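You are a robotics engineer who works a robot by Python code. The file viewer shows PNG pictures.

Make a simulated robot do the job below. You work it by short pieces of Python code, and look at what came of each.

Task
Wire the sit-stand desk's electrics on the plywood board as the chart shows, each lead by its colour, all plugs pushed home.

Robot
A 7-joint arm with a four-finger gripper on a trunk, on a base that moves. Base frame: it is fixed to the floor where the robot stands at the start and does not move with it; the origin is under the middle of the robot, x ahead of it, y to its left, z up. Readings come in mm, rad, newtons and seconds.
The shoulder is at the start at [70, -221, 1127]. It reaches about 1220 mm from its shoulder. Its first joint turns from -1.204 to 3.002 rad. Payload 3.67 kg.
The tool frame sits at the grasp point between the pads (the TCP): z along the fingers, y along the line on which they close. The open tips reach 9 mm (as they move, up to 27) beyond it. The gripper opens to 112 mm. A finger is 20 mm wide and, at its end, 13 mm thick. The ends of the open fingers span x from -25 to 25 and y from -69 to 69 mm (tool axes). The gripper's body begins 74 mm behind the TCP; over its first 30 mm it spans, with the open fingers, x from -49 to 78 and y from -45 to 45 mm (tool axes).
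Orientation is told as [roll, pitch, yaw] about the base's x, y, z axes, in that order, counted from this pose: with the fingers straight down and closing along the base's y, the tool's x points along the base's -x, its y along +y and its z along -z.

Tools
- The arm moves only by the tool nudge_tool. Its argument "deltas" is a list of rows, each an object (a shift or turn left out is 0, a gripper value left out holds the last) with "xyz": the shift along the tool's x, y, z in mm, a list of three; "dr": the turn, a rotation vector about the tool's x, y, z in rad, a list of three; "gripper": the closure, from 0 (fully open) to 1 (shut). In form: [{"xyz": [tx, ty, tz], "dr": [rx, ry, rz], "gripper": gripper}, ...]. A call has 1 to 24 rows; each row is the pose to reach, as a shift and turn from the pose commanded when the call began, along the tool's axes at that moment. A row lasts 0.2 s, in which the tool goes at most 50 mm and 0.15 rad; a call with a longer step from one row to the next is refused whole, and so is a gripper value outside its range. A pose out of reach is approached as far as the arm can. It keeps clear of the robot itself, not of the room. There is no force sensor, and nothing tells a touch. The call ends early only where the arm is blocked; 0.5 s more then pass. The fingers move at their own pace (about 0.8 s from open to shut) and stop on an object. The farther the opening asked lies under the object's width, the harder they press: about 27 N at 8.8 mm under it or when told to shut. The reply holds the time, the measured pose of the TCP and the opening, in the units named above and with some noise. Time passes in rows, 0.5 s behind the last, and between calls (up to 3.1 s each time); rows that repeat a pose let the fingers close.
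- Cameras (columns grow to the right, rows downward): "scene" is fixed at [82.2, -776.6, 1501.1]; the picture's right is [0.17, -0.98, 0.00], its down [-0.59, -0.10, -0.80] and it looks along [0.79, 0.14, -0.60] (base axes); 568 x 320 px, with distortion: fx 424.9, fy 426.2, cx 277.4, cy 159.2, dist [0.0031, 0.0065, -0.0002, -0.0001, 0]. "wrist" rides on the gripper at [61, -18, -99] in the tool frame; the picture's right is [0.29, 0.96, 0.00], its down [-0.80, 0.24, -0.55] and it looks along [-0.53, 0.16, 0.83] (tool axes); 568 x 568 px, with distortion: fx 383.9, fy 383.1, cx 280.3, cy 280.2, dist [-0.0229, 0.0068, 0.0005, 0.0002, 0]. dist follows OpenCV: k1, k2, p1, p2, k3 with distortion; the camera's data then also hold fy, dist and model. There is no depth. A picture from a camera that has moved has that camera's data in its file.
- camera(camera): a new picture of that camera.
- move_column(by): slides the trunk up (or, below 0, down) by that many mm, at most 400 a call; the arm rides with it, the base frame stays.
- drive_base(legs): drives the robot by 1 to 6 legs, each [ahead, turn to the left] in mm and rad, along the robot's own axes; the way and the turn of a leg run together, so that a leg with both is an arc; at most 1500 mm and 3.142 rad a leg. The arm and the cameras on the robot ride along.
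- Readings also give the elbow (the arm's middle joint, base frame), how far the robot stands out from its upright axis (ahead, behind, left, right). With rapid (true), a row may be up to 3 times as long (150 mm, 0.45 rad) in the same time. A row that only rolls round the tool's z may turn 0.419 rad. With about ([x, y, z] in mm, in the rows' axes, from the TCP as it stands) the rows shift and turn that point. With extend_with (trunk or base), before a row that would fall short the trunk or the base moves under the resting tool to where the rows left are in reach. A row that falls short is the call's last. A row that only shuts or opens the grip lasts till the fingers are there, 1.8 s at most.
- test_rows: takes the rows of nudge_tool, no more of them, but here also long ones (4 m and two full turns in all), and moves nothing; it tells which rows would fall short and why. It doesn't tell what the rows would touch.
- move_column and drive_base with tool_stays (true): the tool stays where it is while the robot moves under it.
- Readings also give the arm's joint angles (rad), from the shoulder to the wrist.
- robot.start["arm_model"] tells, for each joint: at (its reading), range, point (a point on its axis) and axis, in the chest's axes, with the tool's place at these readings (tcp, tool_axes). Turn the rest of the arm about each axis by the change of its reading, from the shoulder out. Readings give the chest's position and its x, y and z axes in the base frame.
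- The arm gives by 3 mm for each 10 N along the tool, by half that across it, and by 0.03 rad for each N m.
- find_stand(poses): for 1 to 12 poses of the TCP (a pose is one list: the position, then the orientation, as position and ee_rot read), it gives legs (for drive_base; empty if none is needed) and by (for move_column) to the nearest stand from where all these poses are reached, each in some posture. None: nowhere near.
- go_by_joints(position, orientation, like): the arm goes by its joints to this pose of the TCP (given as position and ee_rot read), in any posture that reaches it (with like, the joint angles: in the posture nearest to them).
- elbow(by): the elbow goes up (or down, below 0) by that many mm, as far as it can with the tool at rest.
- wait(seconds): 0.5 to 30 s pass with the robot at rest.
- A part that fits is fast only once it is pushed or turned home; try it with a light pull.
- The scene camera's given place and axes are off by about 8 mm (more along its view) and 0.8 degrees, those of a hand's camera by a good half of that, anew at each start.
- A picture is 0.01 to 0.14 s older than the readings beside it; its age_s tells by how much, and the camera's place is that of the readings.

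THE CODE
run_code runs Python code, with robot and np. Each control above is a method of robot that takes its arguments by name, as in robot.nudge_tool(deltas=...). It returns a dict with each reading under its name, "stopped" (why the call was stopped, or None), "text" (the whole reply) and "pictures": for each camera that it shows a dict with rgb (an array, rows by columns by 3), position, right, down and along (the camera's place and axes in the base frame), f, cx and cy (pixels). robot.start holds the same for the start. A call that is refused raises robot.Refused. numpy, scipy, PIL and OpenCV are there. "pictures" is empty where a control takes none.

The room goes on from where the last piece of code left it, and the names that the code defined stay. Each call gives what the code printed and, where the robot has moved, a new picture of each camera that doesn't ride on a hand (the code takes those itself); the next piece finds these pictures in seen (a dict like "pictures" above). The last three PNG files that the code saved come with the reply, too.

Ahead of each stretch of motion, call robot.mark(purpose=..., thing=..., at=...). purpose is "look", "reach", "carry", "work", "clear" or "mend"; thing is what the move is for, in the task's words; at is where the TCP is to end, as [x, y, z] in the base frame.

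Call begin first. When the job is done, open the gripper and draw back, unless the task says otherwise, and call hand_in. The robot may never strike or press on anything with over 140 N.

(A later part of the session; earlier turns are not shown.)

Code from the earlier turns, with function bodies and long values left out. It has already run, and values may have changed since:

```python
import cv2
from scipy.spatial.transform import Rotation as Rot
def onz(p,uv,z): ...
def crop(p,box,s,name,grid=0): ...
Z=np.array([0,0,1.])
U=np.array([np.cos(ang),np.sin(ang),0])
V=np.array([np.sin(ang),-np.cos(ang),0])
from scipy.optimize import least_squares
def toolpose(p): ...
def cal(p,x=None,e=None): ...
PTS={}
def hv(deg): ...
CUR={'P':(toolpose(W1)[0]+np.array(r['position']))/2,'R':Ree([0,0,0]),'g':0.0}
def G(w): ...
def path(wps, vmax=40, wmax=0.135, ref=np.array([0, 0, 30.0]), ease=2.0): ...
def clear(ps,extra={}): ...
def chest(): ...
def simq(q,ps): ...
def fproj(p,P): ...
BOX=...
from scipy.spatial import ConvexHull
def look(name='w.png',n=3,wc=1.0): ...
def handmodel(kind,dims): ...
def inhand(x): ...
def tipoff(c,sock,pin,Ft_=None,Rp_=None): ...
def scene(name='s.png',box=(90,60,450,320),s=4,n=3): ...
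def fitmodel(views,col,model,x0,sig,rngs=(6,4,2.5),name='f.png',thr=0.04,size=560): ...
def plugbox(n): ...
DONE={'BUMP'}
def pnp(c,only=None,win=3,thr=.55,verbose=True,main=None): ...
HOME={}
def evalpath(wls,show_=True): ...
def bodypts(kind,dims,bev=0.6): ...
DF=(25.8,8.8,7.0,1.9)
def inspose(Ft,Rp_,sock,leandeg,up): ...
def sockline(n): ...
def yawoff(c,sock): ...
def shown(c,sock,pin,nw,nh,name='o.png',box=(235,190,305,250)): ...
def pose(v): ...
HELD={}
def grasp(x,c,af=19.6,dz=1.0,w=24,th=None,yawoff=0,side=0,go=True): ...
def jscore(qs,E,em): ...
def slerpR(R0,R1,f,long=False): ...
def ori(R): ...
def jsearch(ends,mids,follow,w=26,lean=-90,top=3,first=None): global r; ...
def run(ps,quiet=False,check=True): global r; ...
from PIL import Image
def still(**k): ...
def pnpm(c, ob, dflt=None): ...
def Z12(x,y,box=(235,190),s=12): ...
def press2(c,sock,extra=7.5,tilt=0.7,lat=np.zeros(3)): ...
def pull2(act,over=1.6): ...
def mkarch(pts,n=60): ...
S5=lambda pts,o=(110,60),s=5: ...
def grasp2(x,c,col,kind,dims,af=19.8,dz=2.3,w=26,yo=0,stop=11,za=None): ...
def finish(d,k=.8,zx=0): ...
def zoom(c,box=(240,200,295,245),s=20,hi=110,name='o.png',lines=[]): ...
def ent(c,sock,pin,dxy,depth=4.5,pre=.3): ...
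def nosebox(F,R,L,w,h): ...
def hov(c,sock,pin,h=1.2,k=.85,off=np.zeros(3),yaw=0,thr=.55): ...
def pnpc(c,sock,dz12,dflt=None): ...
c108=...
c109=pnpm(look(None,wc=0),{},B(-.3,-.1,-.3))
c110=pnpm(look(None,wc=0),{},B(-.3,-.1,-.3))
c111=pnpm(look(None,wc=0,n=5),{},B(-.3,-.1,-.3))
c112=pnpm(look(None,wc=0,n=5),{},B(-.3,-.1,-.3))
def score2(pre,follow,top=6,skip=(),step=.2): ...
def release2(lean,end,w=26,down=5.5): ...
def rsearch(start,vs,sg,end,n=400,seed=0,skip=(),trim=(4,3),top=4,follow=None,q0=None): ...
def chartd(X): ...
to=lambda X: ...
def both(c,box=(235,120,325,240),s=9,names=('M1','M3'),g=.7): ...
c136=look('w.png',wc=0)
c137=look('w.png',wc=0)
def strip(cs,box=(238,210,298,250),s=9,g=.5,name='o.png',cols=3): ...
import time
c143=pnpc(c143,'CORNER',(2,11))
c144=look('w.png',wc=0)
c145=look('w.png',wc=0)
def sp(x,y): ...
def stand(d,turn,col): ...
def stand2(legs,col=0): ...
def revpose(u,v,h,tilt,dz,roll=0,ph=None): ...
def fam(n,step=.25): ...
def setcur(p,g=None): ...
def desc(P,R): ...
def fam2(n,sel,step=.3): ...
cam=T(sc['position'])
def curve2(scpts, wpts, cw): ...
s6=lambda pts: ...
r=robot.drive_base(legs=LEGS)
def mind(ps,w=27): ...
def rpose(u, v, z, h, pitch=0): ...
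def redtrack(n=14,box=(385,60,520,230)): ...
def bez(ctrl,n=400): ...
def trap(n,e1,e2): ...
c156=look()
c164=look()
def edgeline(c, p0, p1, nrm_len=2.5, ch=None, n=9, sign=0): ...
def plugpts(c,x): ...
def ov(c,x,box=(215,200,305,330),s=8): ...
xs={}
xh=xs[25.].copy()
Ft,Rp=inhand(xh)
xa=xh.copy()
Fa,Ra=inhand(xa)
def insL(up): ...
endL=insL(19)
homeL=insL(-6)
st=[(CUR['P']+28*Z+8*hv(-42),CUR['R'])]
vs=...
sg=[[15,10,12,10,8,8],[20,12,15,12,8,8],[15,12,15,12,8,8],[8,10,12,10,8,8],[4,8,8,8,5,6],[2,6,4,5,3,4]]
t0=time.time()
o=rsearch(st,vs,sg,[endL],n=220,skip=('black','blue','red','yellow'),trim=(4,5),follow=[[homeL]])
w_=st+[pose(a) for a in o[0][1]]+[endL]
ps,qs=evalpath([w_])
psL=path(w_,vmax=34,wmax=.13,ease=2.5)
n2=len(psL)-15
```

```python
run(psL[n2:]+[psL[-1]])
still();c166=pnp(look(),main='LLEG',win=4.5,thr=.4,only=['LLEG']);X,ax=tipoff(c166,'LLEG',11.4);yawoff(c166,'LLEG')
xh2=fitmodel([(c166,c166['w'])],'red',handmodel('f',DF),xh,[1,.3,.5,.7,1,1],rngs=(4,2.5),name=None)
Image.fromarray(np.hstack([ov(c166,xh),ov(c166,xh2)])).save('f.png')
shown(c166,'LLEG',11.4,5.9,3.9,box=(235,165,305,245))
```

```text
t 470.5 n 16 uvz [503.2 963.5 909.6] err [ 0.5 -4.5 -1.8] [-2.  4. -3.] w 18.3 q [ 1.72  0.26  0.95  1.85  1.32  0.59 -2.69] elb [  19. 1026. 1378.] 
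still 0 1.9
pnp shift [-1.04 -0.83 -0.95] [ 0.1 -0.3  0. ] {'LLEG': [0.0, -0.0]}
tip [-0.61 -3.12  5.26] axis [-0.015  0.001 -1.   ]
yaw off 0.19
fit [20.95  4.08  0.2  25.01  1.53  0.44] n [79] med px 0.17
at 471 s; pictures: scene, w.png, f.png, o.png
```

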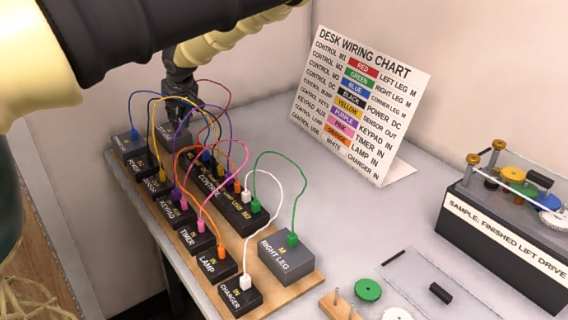

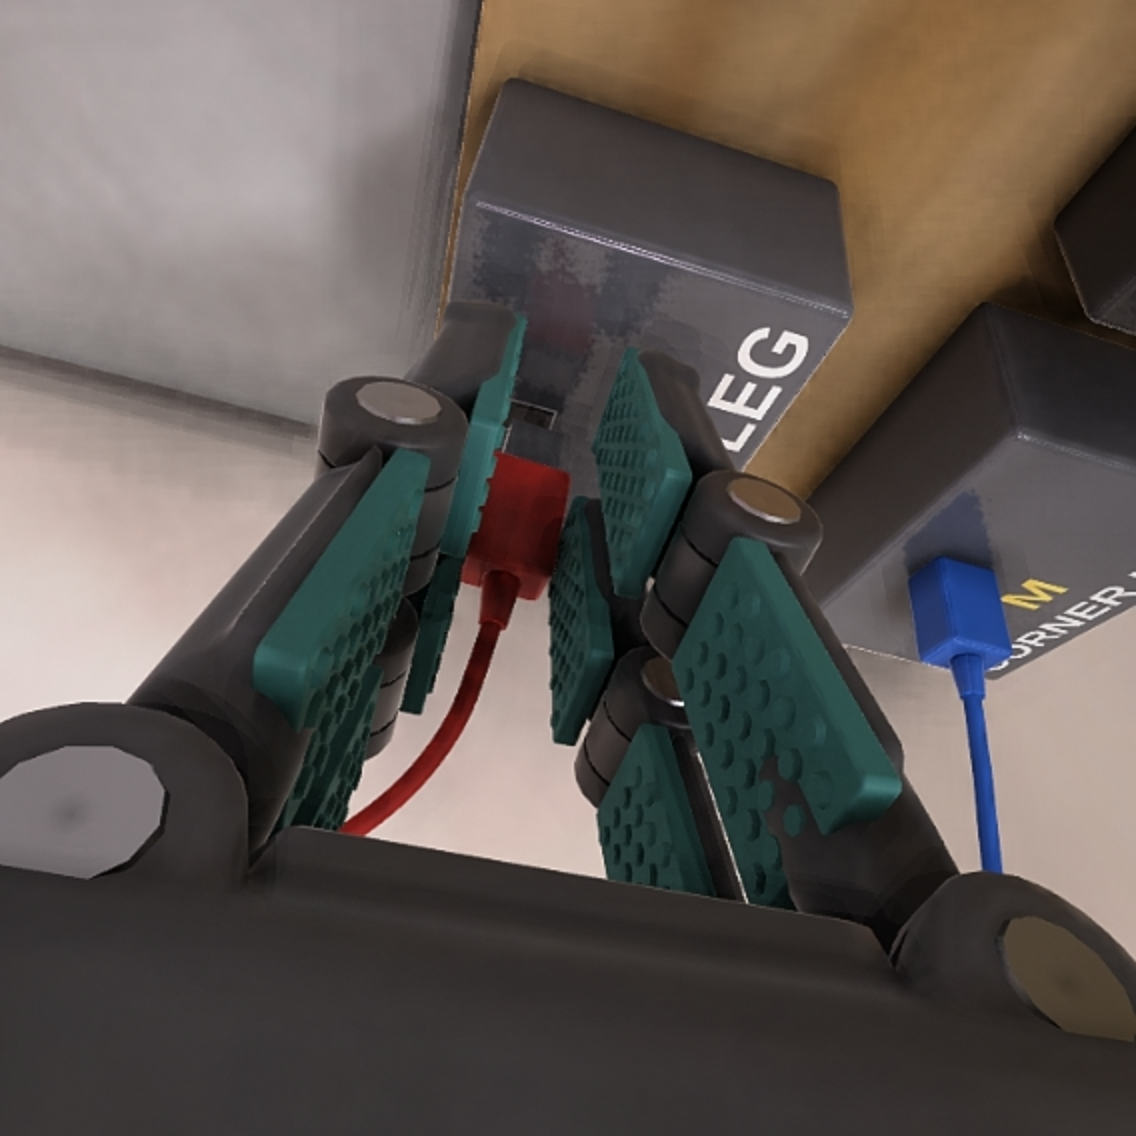

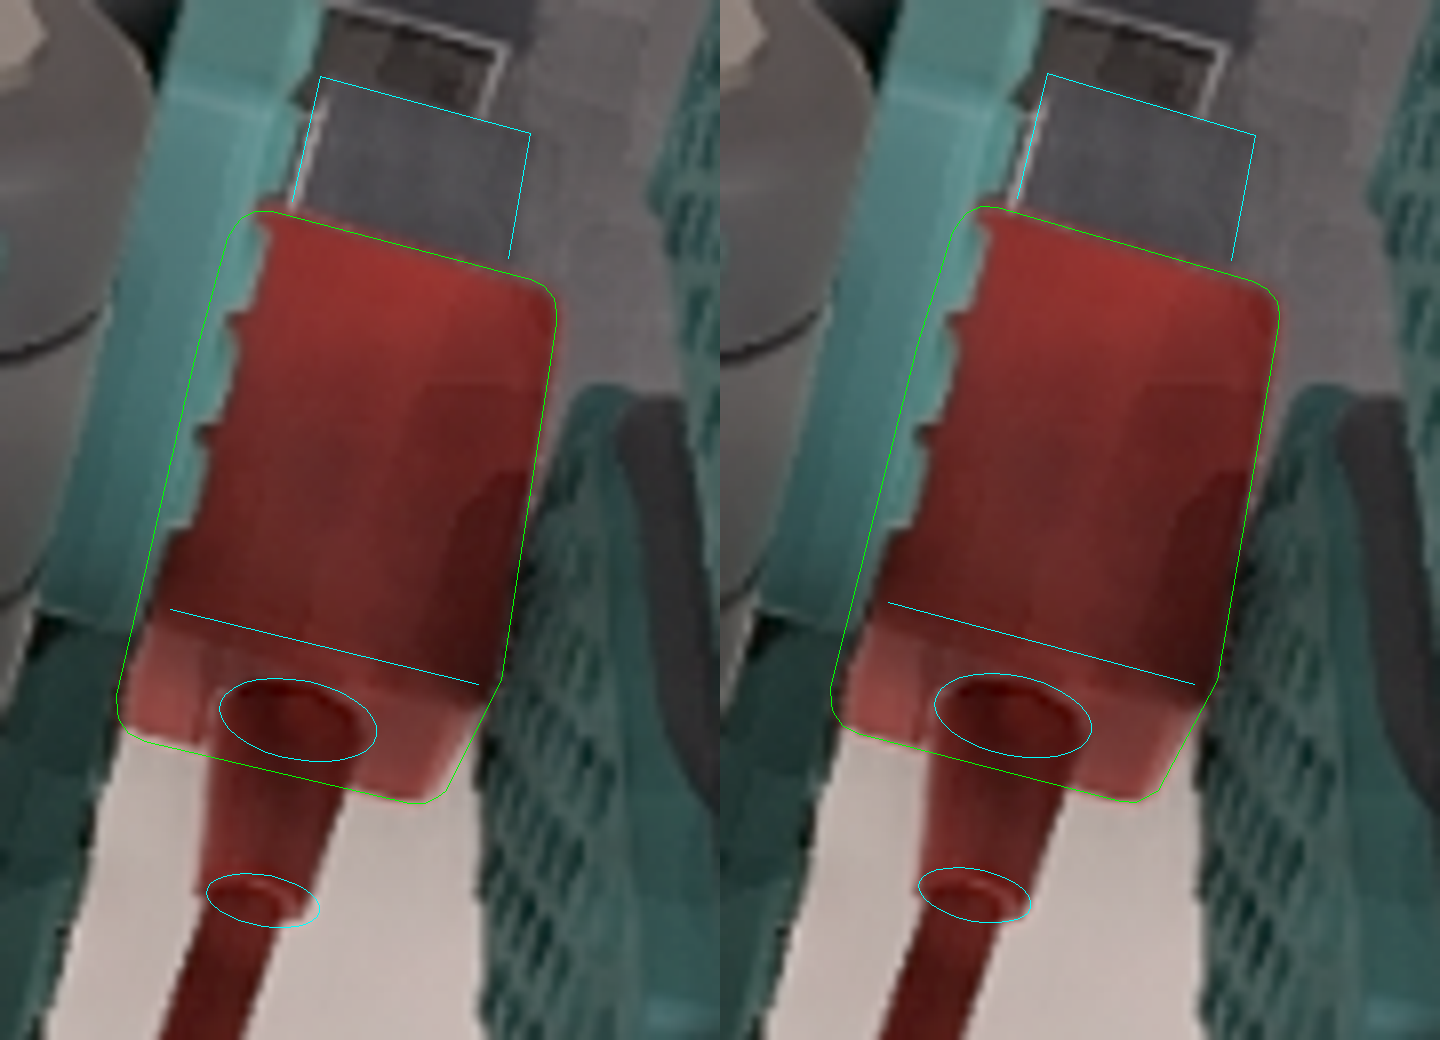

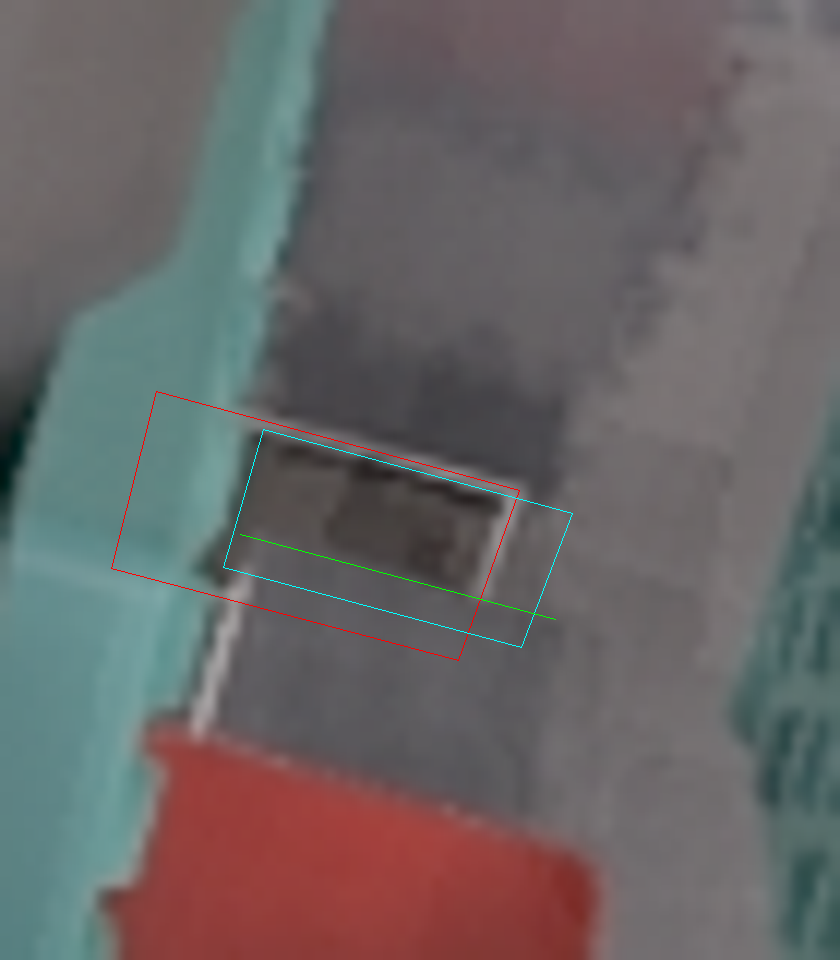

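```python
xh=(xh+xh2)/2;Ft,Rp=inhand(xh)
robot.mark(purpose='work',thing='red plug into LEFT LEG',at=(CUR['P']-17*Z).round().tolist())
c167,X=hov(c166,'LLEG',11.4,h=1.9,k=.9,yaw=-.4,thr=.4);yawoff(c167,'LLEG')
shown(c167,'LLEG',11.4,5.9,3.9,box=(235,185,305,245))
```

```text
tip [-0.56 -3.24  5.16] axis [-0.015 -0.006 -1.   ]
t 471.2 n 2 uvz [502.7 969.2 907.5] err [-0.5 -1.5 -0.7] [-2.  4.  4.] w 18.3 q [ 1.72  0.26  0.95  1.84  1.33  0.58 -2.7 ] elb [  19. 1027. 1380.] 
still 0 1.8
pnp shift [-0.66 -0.57 -0.54] [ 0.1 -0.2  0.1] {'LLEG': [0.0, -0.0]}
tip [-0.28  0.48  3.16] axis [-0.014 -0.007 -1.   ]
yaw off 0.81
at 471 s; pictures: scene, o.png
```

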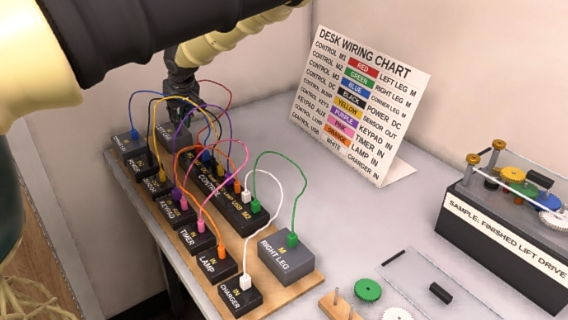

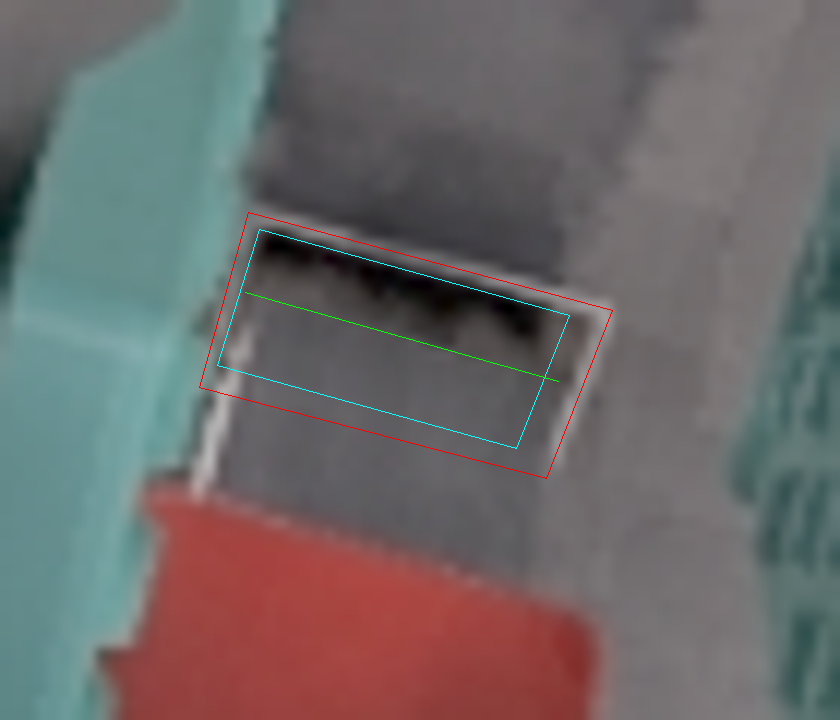

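```python
c168,X2=ent(c167,'LLEG',11.4,.3*U-.35*V,depth=4.5)
shown(c168,'LLEG',11.4,5.9,3.9,box=(235,185,305,245))
```

```text
tip [-0.28  0.48  3.16] axis [-0.014 -0.007 -1.   ]
t 472.3 n 4 uvz [504.5 967.9 902.7] err [ 1.  -2.5  2.2] [-2.  6.  5.] w 18.3 q [ 1.71  0.26  0.95  1.84  1.32  0.57 -2.7 ] elb [  19. 1028. 1376.] 
still 0 6.5
pnp shift [-0.7   0.4  -1.79] [-0.1 -0.2 -0. ] {'LLEG': [-0.0, -0.2]}
tip [ 1.19  0.23 -2.87] axis [-0.013 -0.006 -1.   ]
at 472 s; pictures: scene, o.png
```

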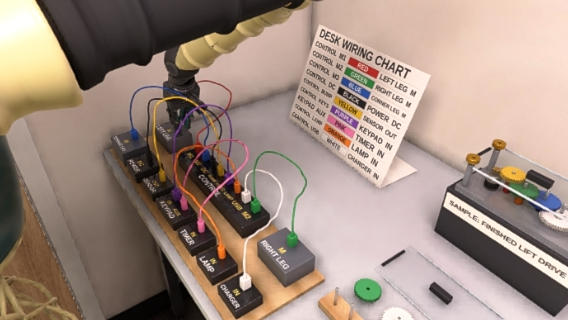

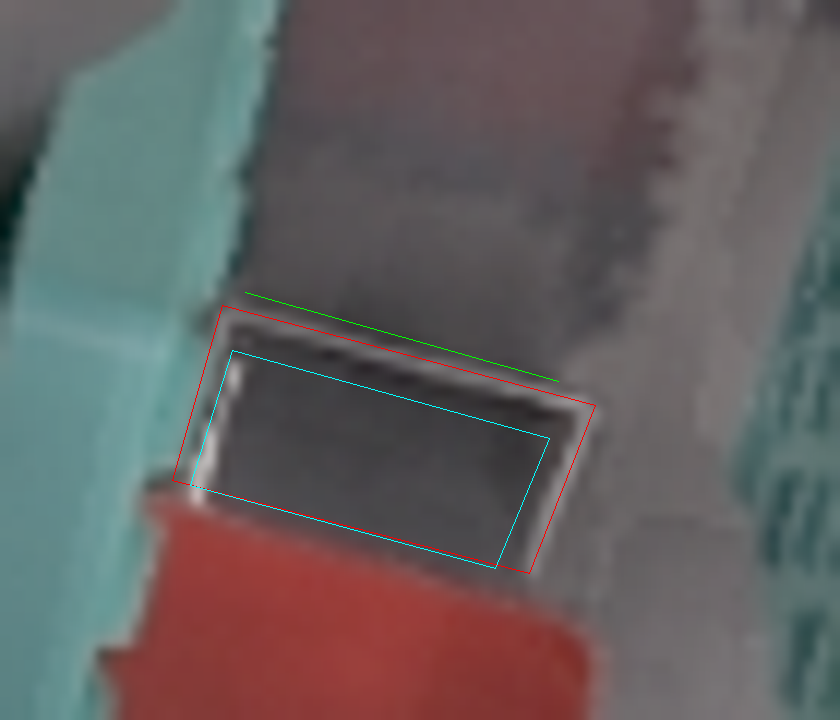

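```python
press2(c168,'LLEG',extra=9.5,tilt=2.4)
still();c169=look('w.png',wc=0);tipoff(c169,'LLEG',0);print(HOME,r['position'],desc(c169['Pt'],c169['Rt']))
print('free tip above box',(c169['Pt']+c169['Rt']@np.array([25,0,27.]))[2]-(c169['Pt']+c169['Rt']@Ft)[2])
strip([c111,c144,c169],box=(238,205,298,255))
```

```text
tip [1.34 0.3  8.53] axis [-0.013 -0.006 -1.   ]
t 473.7 n 5 uvz [504.1 967.5 892.3] err [-0.9 -2.9  8.1] [ 0. 19.  7.] w 18.3 q [ 1.71  0.24  0.94  1.82  1.35  0.59 -2.71] elb [  32. 1028. 1374.] 
still 3 4.5
tip [ 0.76 -0.6  -1.08] axis [-0.041 -0.008 -0.999]
{'z': np.float64(892.4035374196974), 'tilt': 2.4, 'act': np.float64(883.5494015081212), 'lat': array([0., 0., 0.])} [1038.8, -333.1, 892.3] ([532.0, 968.0, 858.0], -179, 23)
free tip above box 1.6832351218664598
at 474 s; pictures: scene, w.png, o.png
```

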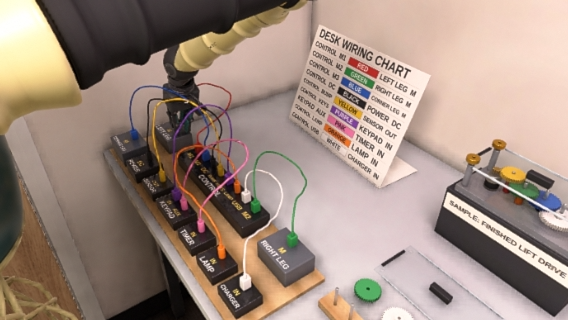

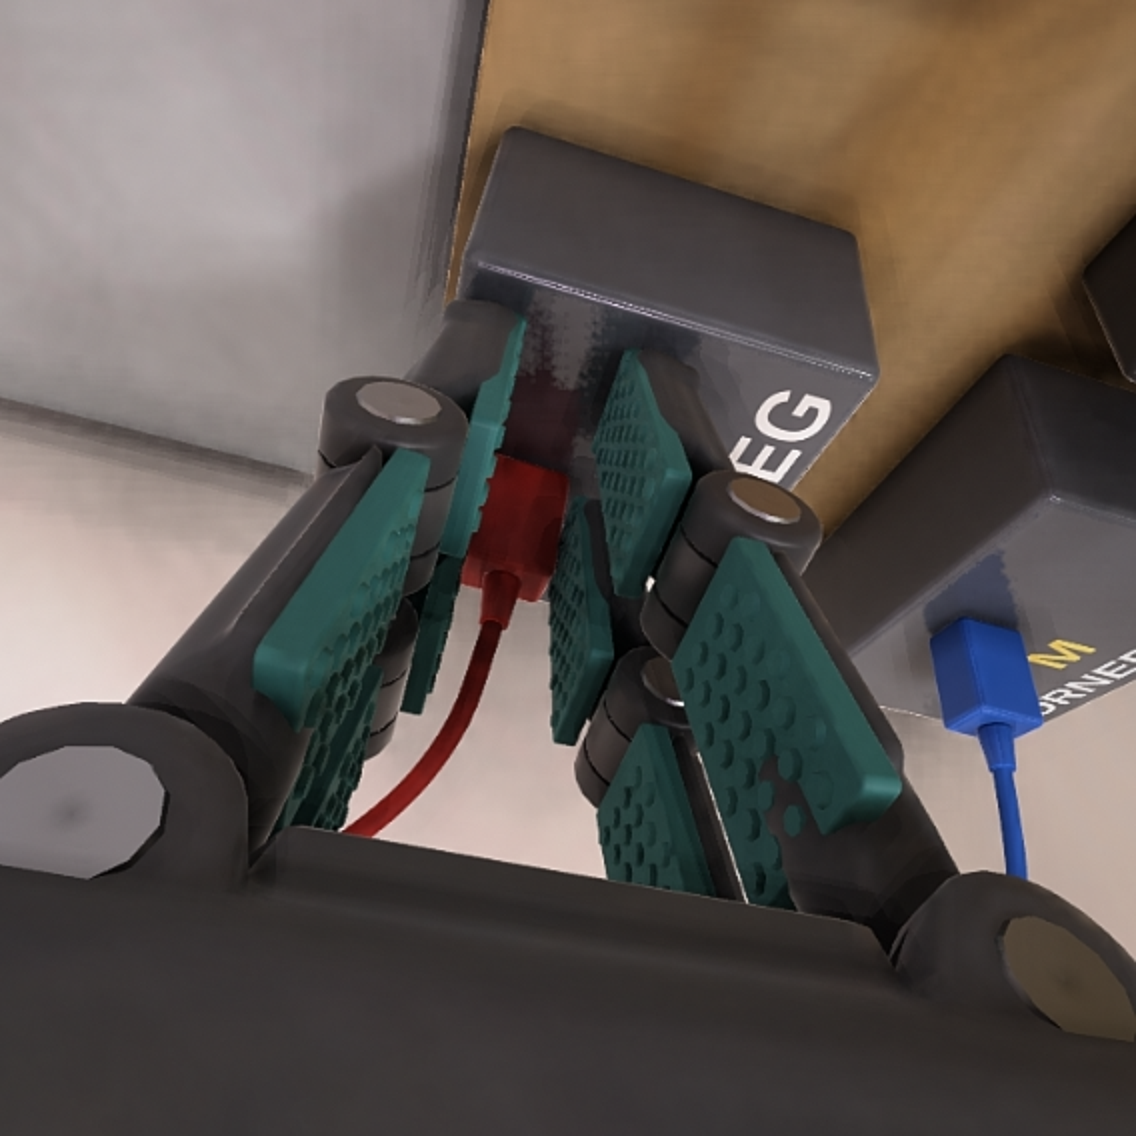

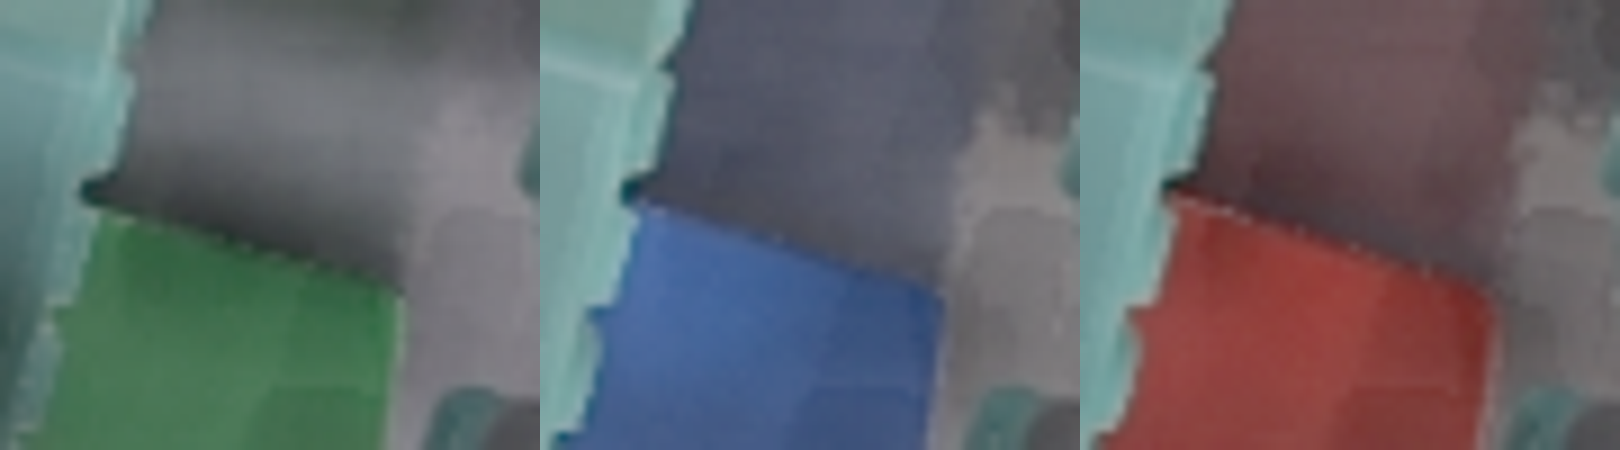

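```python
z0=r['position'][2];HOME['tilt']=1.5
pull2(z0,3.8)
still();c170=look('w.png',wc=0);tipoff(c170,'LLEG',0);print(z0,r['position'])
strip([c169,c170,c145,c109,c110,c112],box=(238,205,298,255))
a=cv2.cvtColor(c169['rgb'],cv2.COLOR_RGB2GRAY).astype('f');b=cv2.cvtColor(c170['rgb'],cv2.COLOR_RGB2GRAY).astype('f')
for bx in [(235,115,435,200),(360,185,425,245),(455,300,530,380)]:
    print(cv2.phaseCorrelate(a[bx[1]:bx[3],bx[0]:bx[2]].copy(),b[bx[1]:bx[3],bx[0]:bx[2]].copy(),cv2.createHanningWindow((bx[2]-bx[0],bx[3]-bx[1]),cv2.CV_32F)))
```

```text
t 474.3 n 2 uvz [503.8 967.2 892.2] err [-0.3 -3.2 -3.1] [ 1. -3. -2.] w 18.3 q [ 1.69  0.24  0.95  1.82  1.32  0.6  -2.7 ] elb [  27. 1027. 1372.] 
still 2 6.7
tip [ 1.05 -0.27 -0.76] axis [-0.037 -0.008 -0.999]
892.3 [1038.4, -333.1, 892.2]
((-4.309740979693942, 5.1000944358078755), 0.06115025244818793)
((-0.6417074694223643, 0.28200528364334687), 0.9427161762007961)
((1.2744433806753932, -0.3658363678903527), 1.0167177365620932)
at 474 s; pictures: scene, w.png, o.png
```

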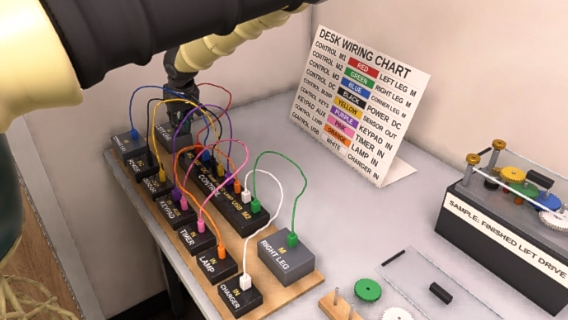

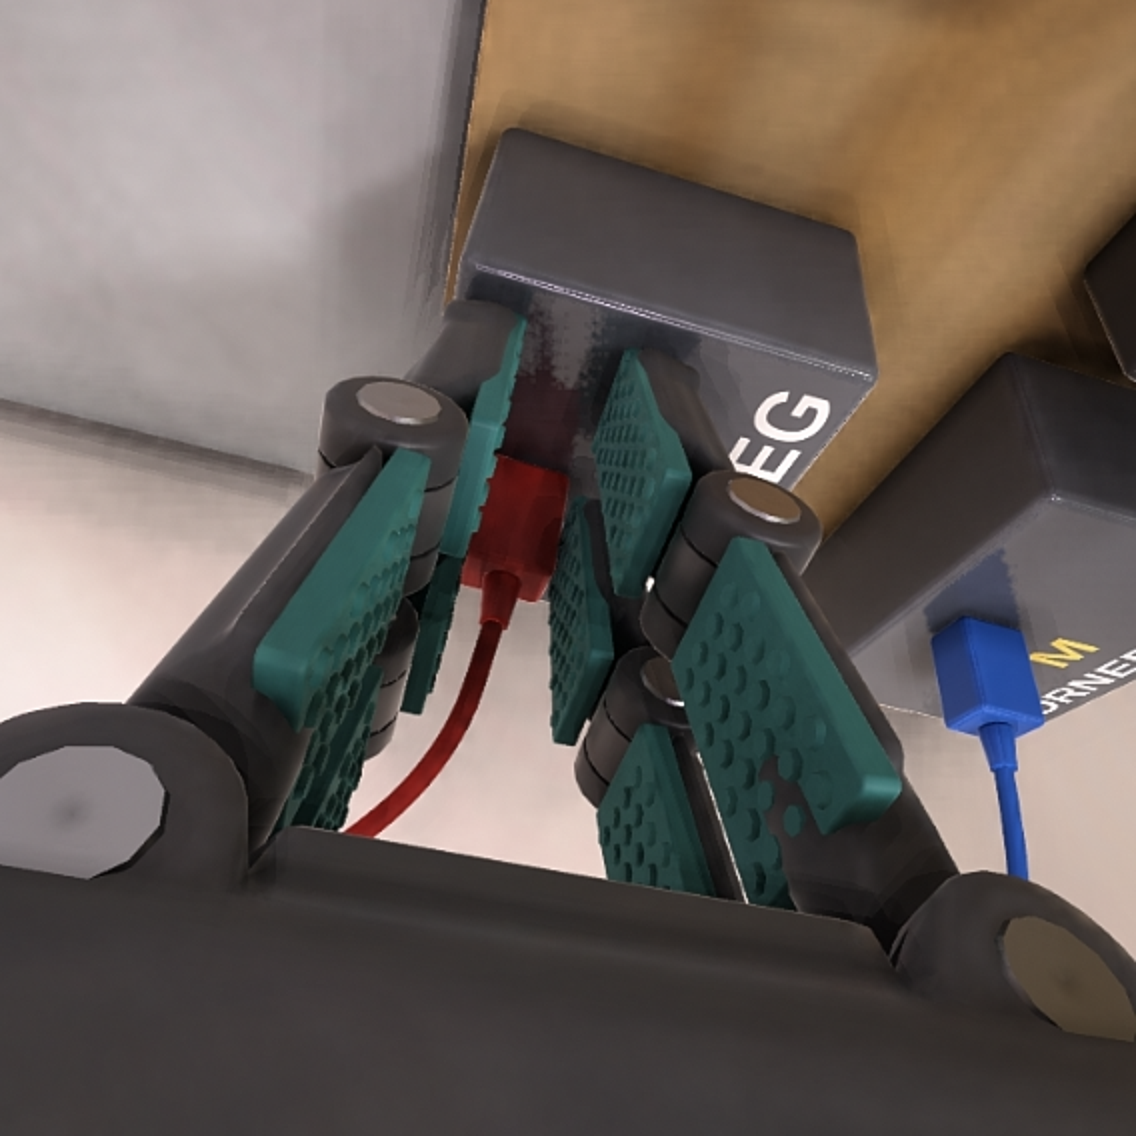

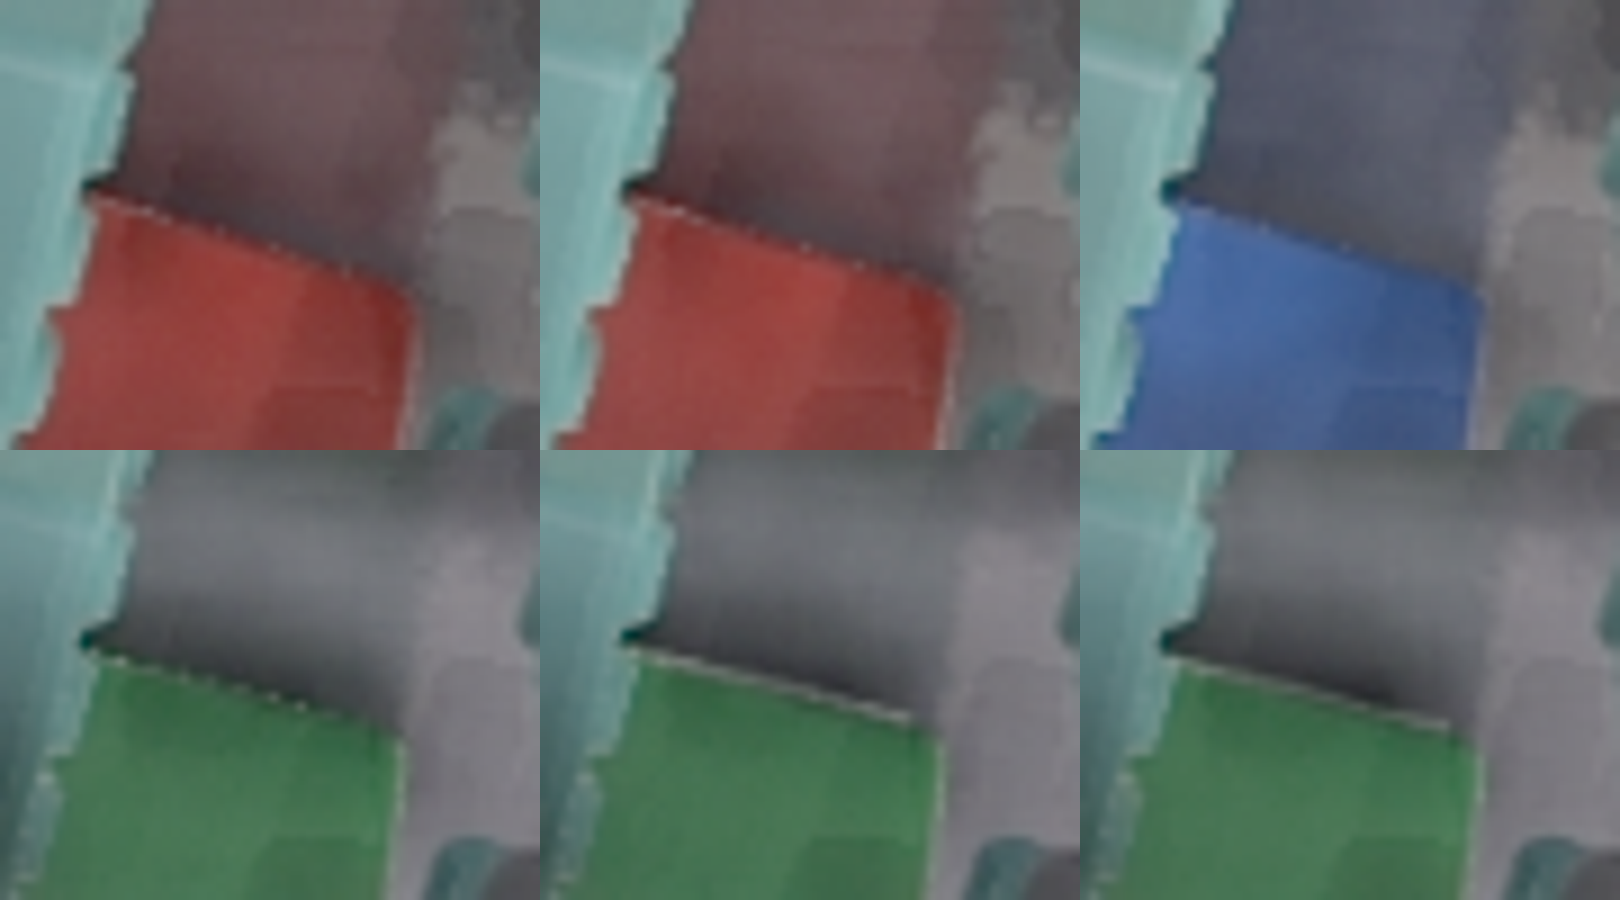

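```python
from scipy.ndimage import map_coordinates,gaussian_filter
def track(ca,cb,sock,boxes):
    # move cb's camera so that the box-top texture seen in ca matches
    z=PTS[sock][2];ga=gaussian_filter(ca['rgb'].astype('f').mean(2),.8);gb=gaussian_filter(cb['rgb'].astype('f').mean(2),.8)
    uv=np.array([(x,y) for b in boxes for x in np.arange(b[0],b[2],1.) for y in np.arange(b[1],b[3],1.)]);X=np.array([onz(ca,p,z) for p in uv]);va=map_coordinates(ga,uv.T[::-1],order=1)
    e0=np.r_[cb['Pt']-toolpose(cb['raw'])[0],Rot.from_matrix(cb['Rt']@toolpose(cb['raw'])[1].T).as_rotvec()]
    def res(d):
        cc=cal(cb['raw'],e=e0+np.r_[d[:3],d[3:]/1000]);vb=map_coordinates(gb,fproj(cc,X).T[::-1],order=1);A=np.c_[vb,np.ones(len(vb))];k=np.linalg.lstsq(A,va,rcond=None)[0];return np.r_[(A@k-va)/25,d[:3]/2,d[3:]/1.5]
    best=min(((np.sum(res(np.r_[a*U+b*V,0,0,0])**2),a,b) for a in np.arange(-4,4.1,1) for b in np.arange(-4,4.1,1)))
    s=least_squares(res,np.r_[best[1]*U+best[2]*V,0,0,0],diff_step=None,x_scale=1,loss='soft_l1');return dict(cb,**cal(cb['raw'],e=e0+np.r_[s.x[:3],s.x[3:]/1000])),s.cost/len(va)
def gapmetric(c,sock,col):
    sl=np.array(sockline(sock))[:4];uv=fproj(c,sl);k=np.argsort(uv[:,1])[:2];p0,p1=uv[k[np.argsort(uv[k,0])]]
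    ch={'red':[1,-1,0],'blue':[-1,0,1],'green':[-1,1,0]}[col];t,_=edgeline(c,p0+(p1-p0)*.2,p1-(p1-p0)*.1,5,ch=ch,sign=1);return t
for nm,ca,cbs,sock,col,bx in[('LLEG',c168,[c169,c170],'LLEG','red',[(372,180,410,222)]),('CORNER',c143,[c144,c145],'CORNER','blue',[(372,178,406,215)])]:
    for cb in cbs:
        cc,cost=track(ca,cb,sock,bx);print(nm,'cost',round(cost,3),'plug edge is below rim edge by px',round(gapmetric(cc,sock,col),2),'centre',fproj(cc,PTS[sock]).round(1))
for nm,cb,dx in[('M3',c136,[-3.1,-.1]),('M3 pull',c137,[-4.1,-1.7])]:
    cc=pnpm(cb,{'M1':fproj(cb,PTS['M1'])+dx});print(nm,round(gapmetric(cc,'M3','blue'),2),fproj(cc,PTS['M3']).round(1))
Image.fromarray(np.hstack([c168['rgb'],c143['rgb'],c108['rgb']])).save('o.png')
```

```text
LLEG cost 0.031 plug edge is below rim edge by px 0.1 centre [262.6 239.1]
LLEG cost 0.041 plug edge is below rim edge by px -0.1 centre [262.8 239.5]
CORNER cost 0.022 plug edge is below rim edge by px -0.4 centre [261.2 239.7]
CORNER cost 0.013 plug edge is below rim edge by px -0.4 centre [261.1 239.7]
M3 -0.9 [261.  239.3]
M3 pull -0.9 [261.  239.6]
at 474 s; pictures: o.png
```

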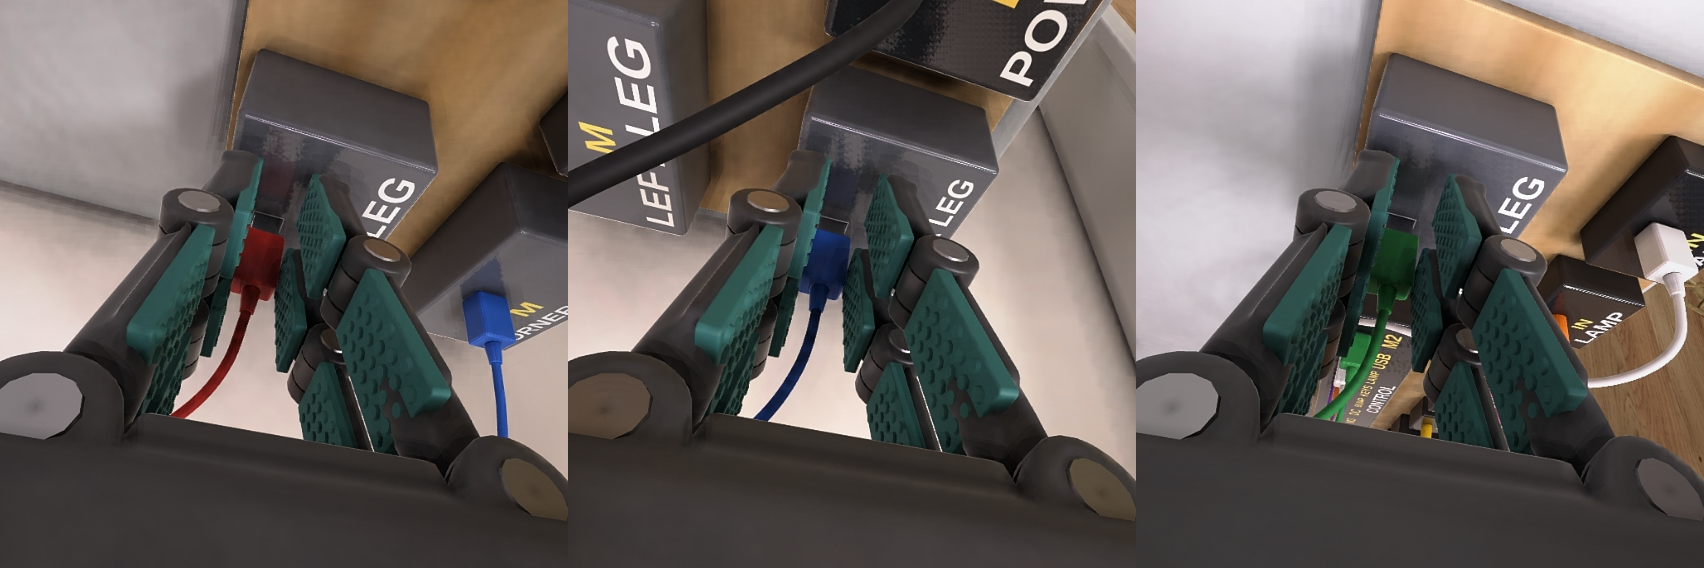

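```python
DONE.add('LLEG');plugbox('LLEG')
fin=pose([400,975,1190,-155,-5,0])
ps=release2(180,[(*pose([503,972,1000,-176,-19,0]),G(27)),(*pose([470,975,1110,-166,-12,0]),G(40)),(*fin,0.0)],w=27,down=6.0)
qs,E,em=simq(np.array(r['joint angles']),ps);print(jscore(qs,E,em)[1],qs[-1].round(2),len(ps));clear(ps[3:]);print(np.linalg.norm(E-cam,axis=1).min())
HELD.clear()
robot.mark(purpose='clear',thing='red plug in LEFT LEG',at=fin[0].round().tolist())
run(ps+[ps[-1]])
still();c171=look();sc=scene('s.png',(95,60,345,320),5,6)
```

```text
(np.float64(0.22), np.float64(0.59), np.float64(0.08), np.float64(-90.0), np.float64(27.0), np.float64(1367.0)) [ 2.2   0.43  1.11  1.99  2.    1.14 -2.64] 15
rows 12 clear {'lleg': (29.2, 0), 'pLLEG': (10.0, 0)}
534.2505966019456
t 478.1 n 16 uvz [ 383.9  964.3 1232.1] err [-1.3 -3.8  0.6] [-3.  4.  0.] w 112.1 q [ 2.2   0.44  1.12  2.    2.    1.15 -2.63] elb [ -91.  947. 1598.] 
still 5 7.1
at 479 s; pictures: scene, w.png, s.png
```

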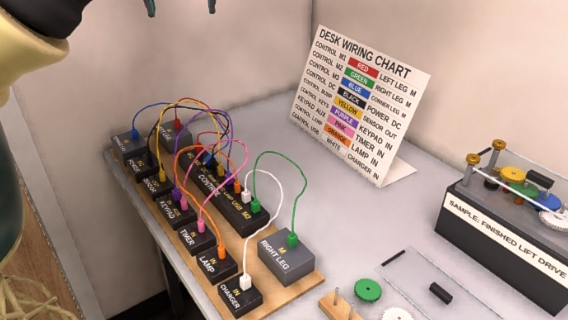

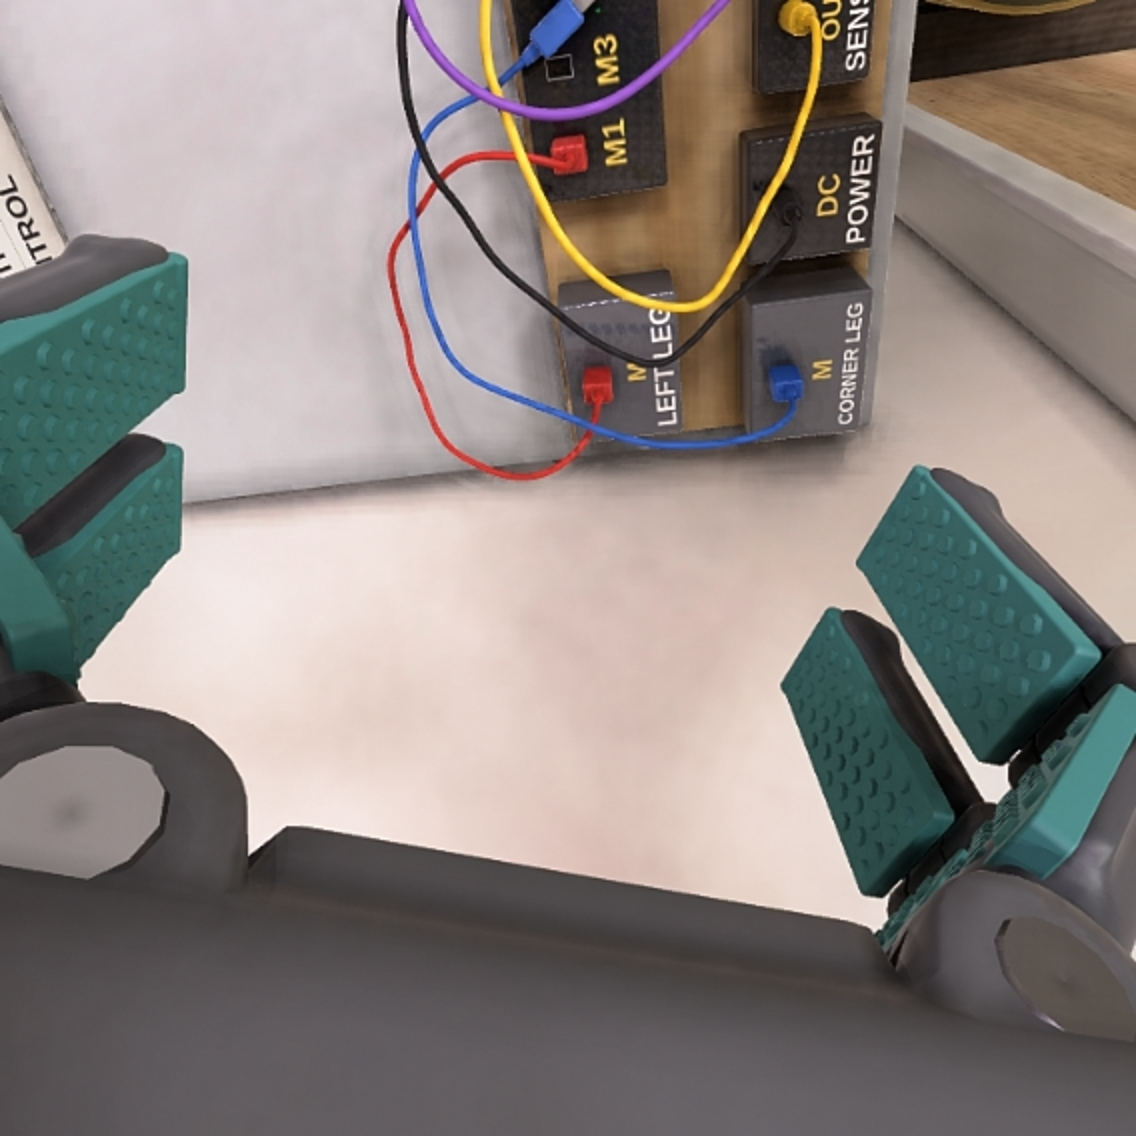

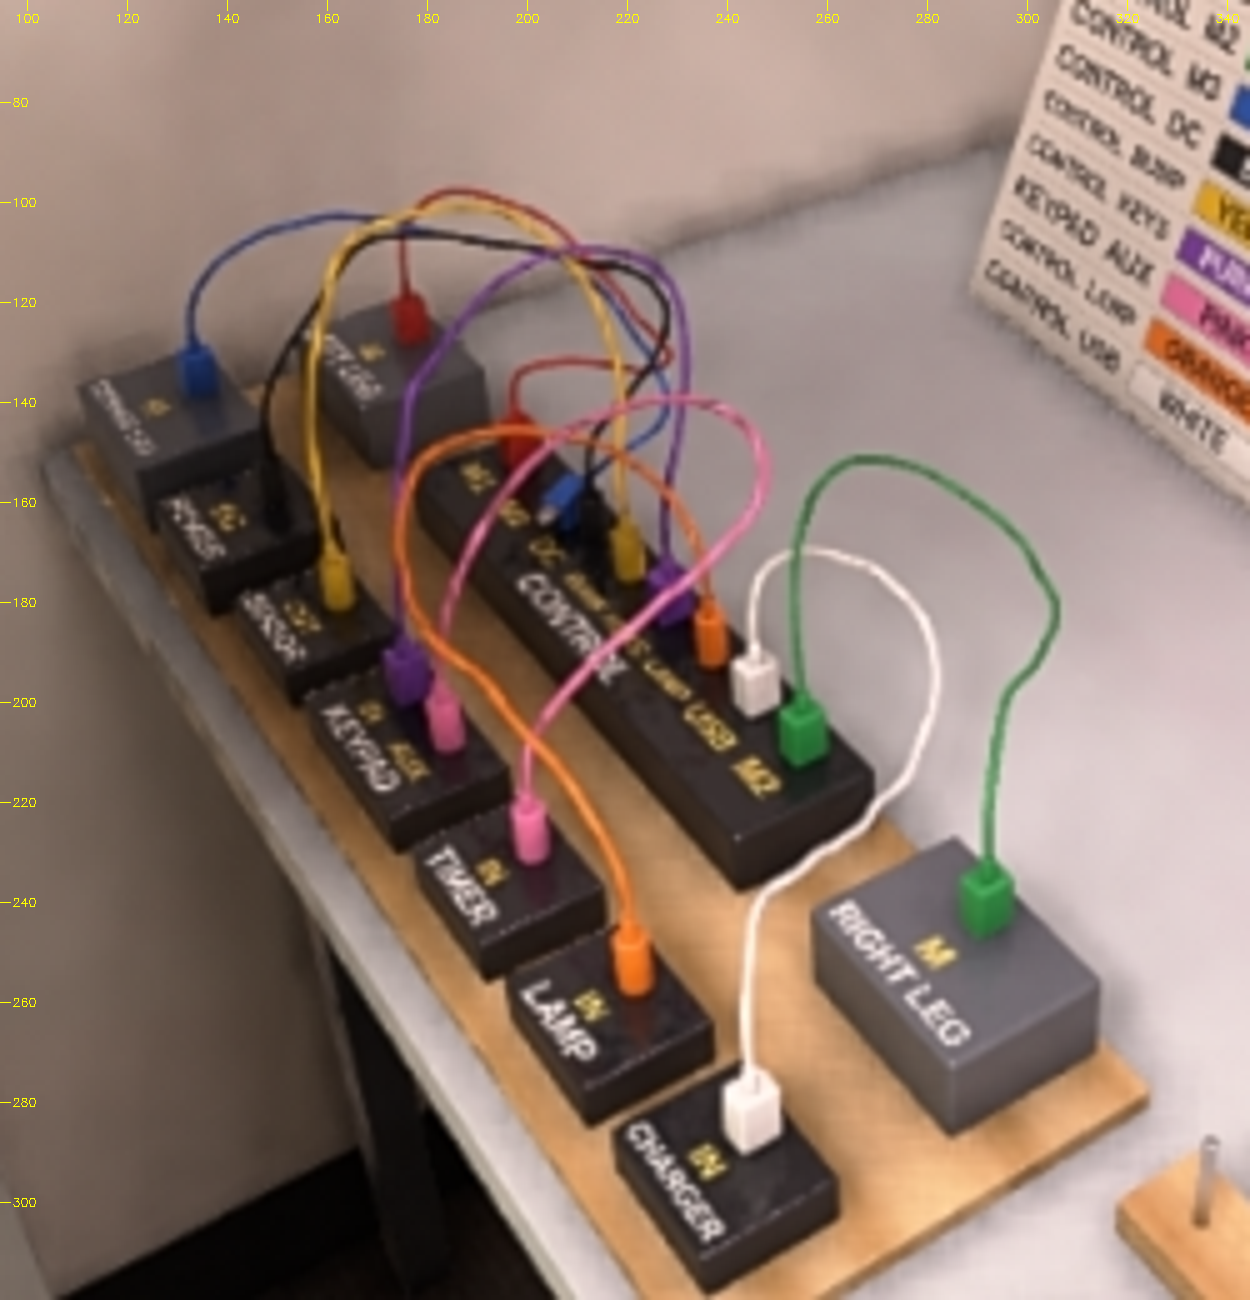

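```python
DONE.discard('M3');BOX.pop('pM3',None)
olds=[k for k,v in globals().items() if isinstance(v,dict) and 'rgb' in v and getattr(v['rgb'],'shape',(0,))[0]==320];print(olds)
c171=look(None,n=6);sc171=scene('s.png',(120,85,260,200),11,12)
crop(c171['raw'],(180,0,440,250),6,'w.png')
```

```text
['S0', 'S1', 'SC', 'sc', 'sc2']
at 479 s; pictures: s.png, w.png
```

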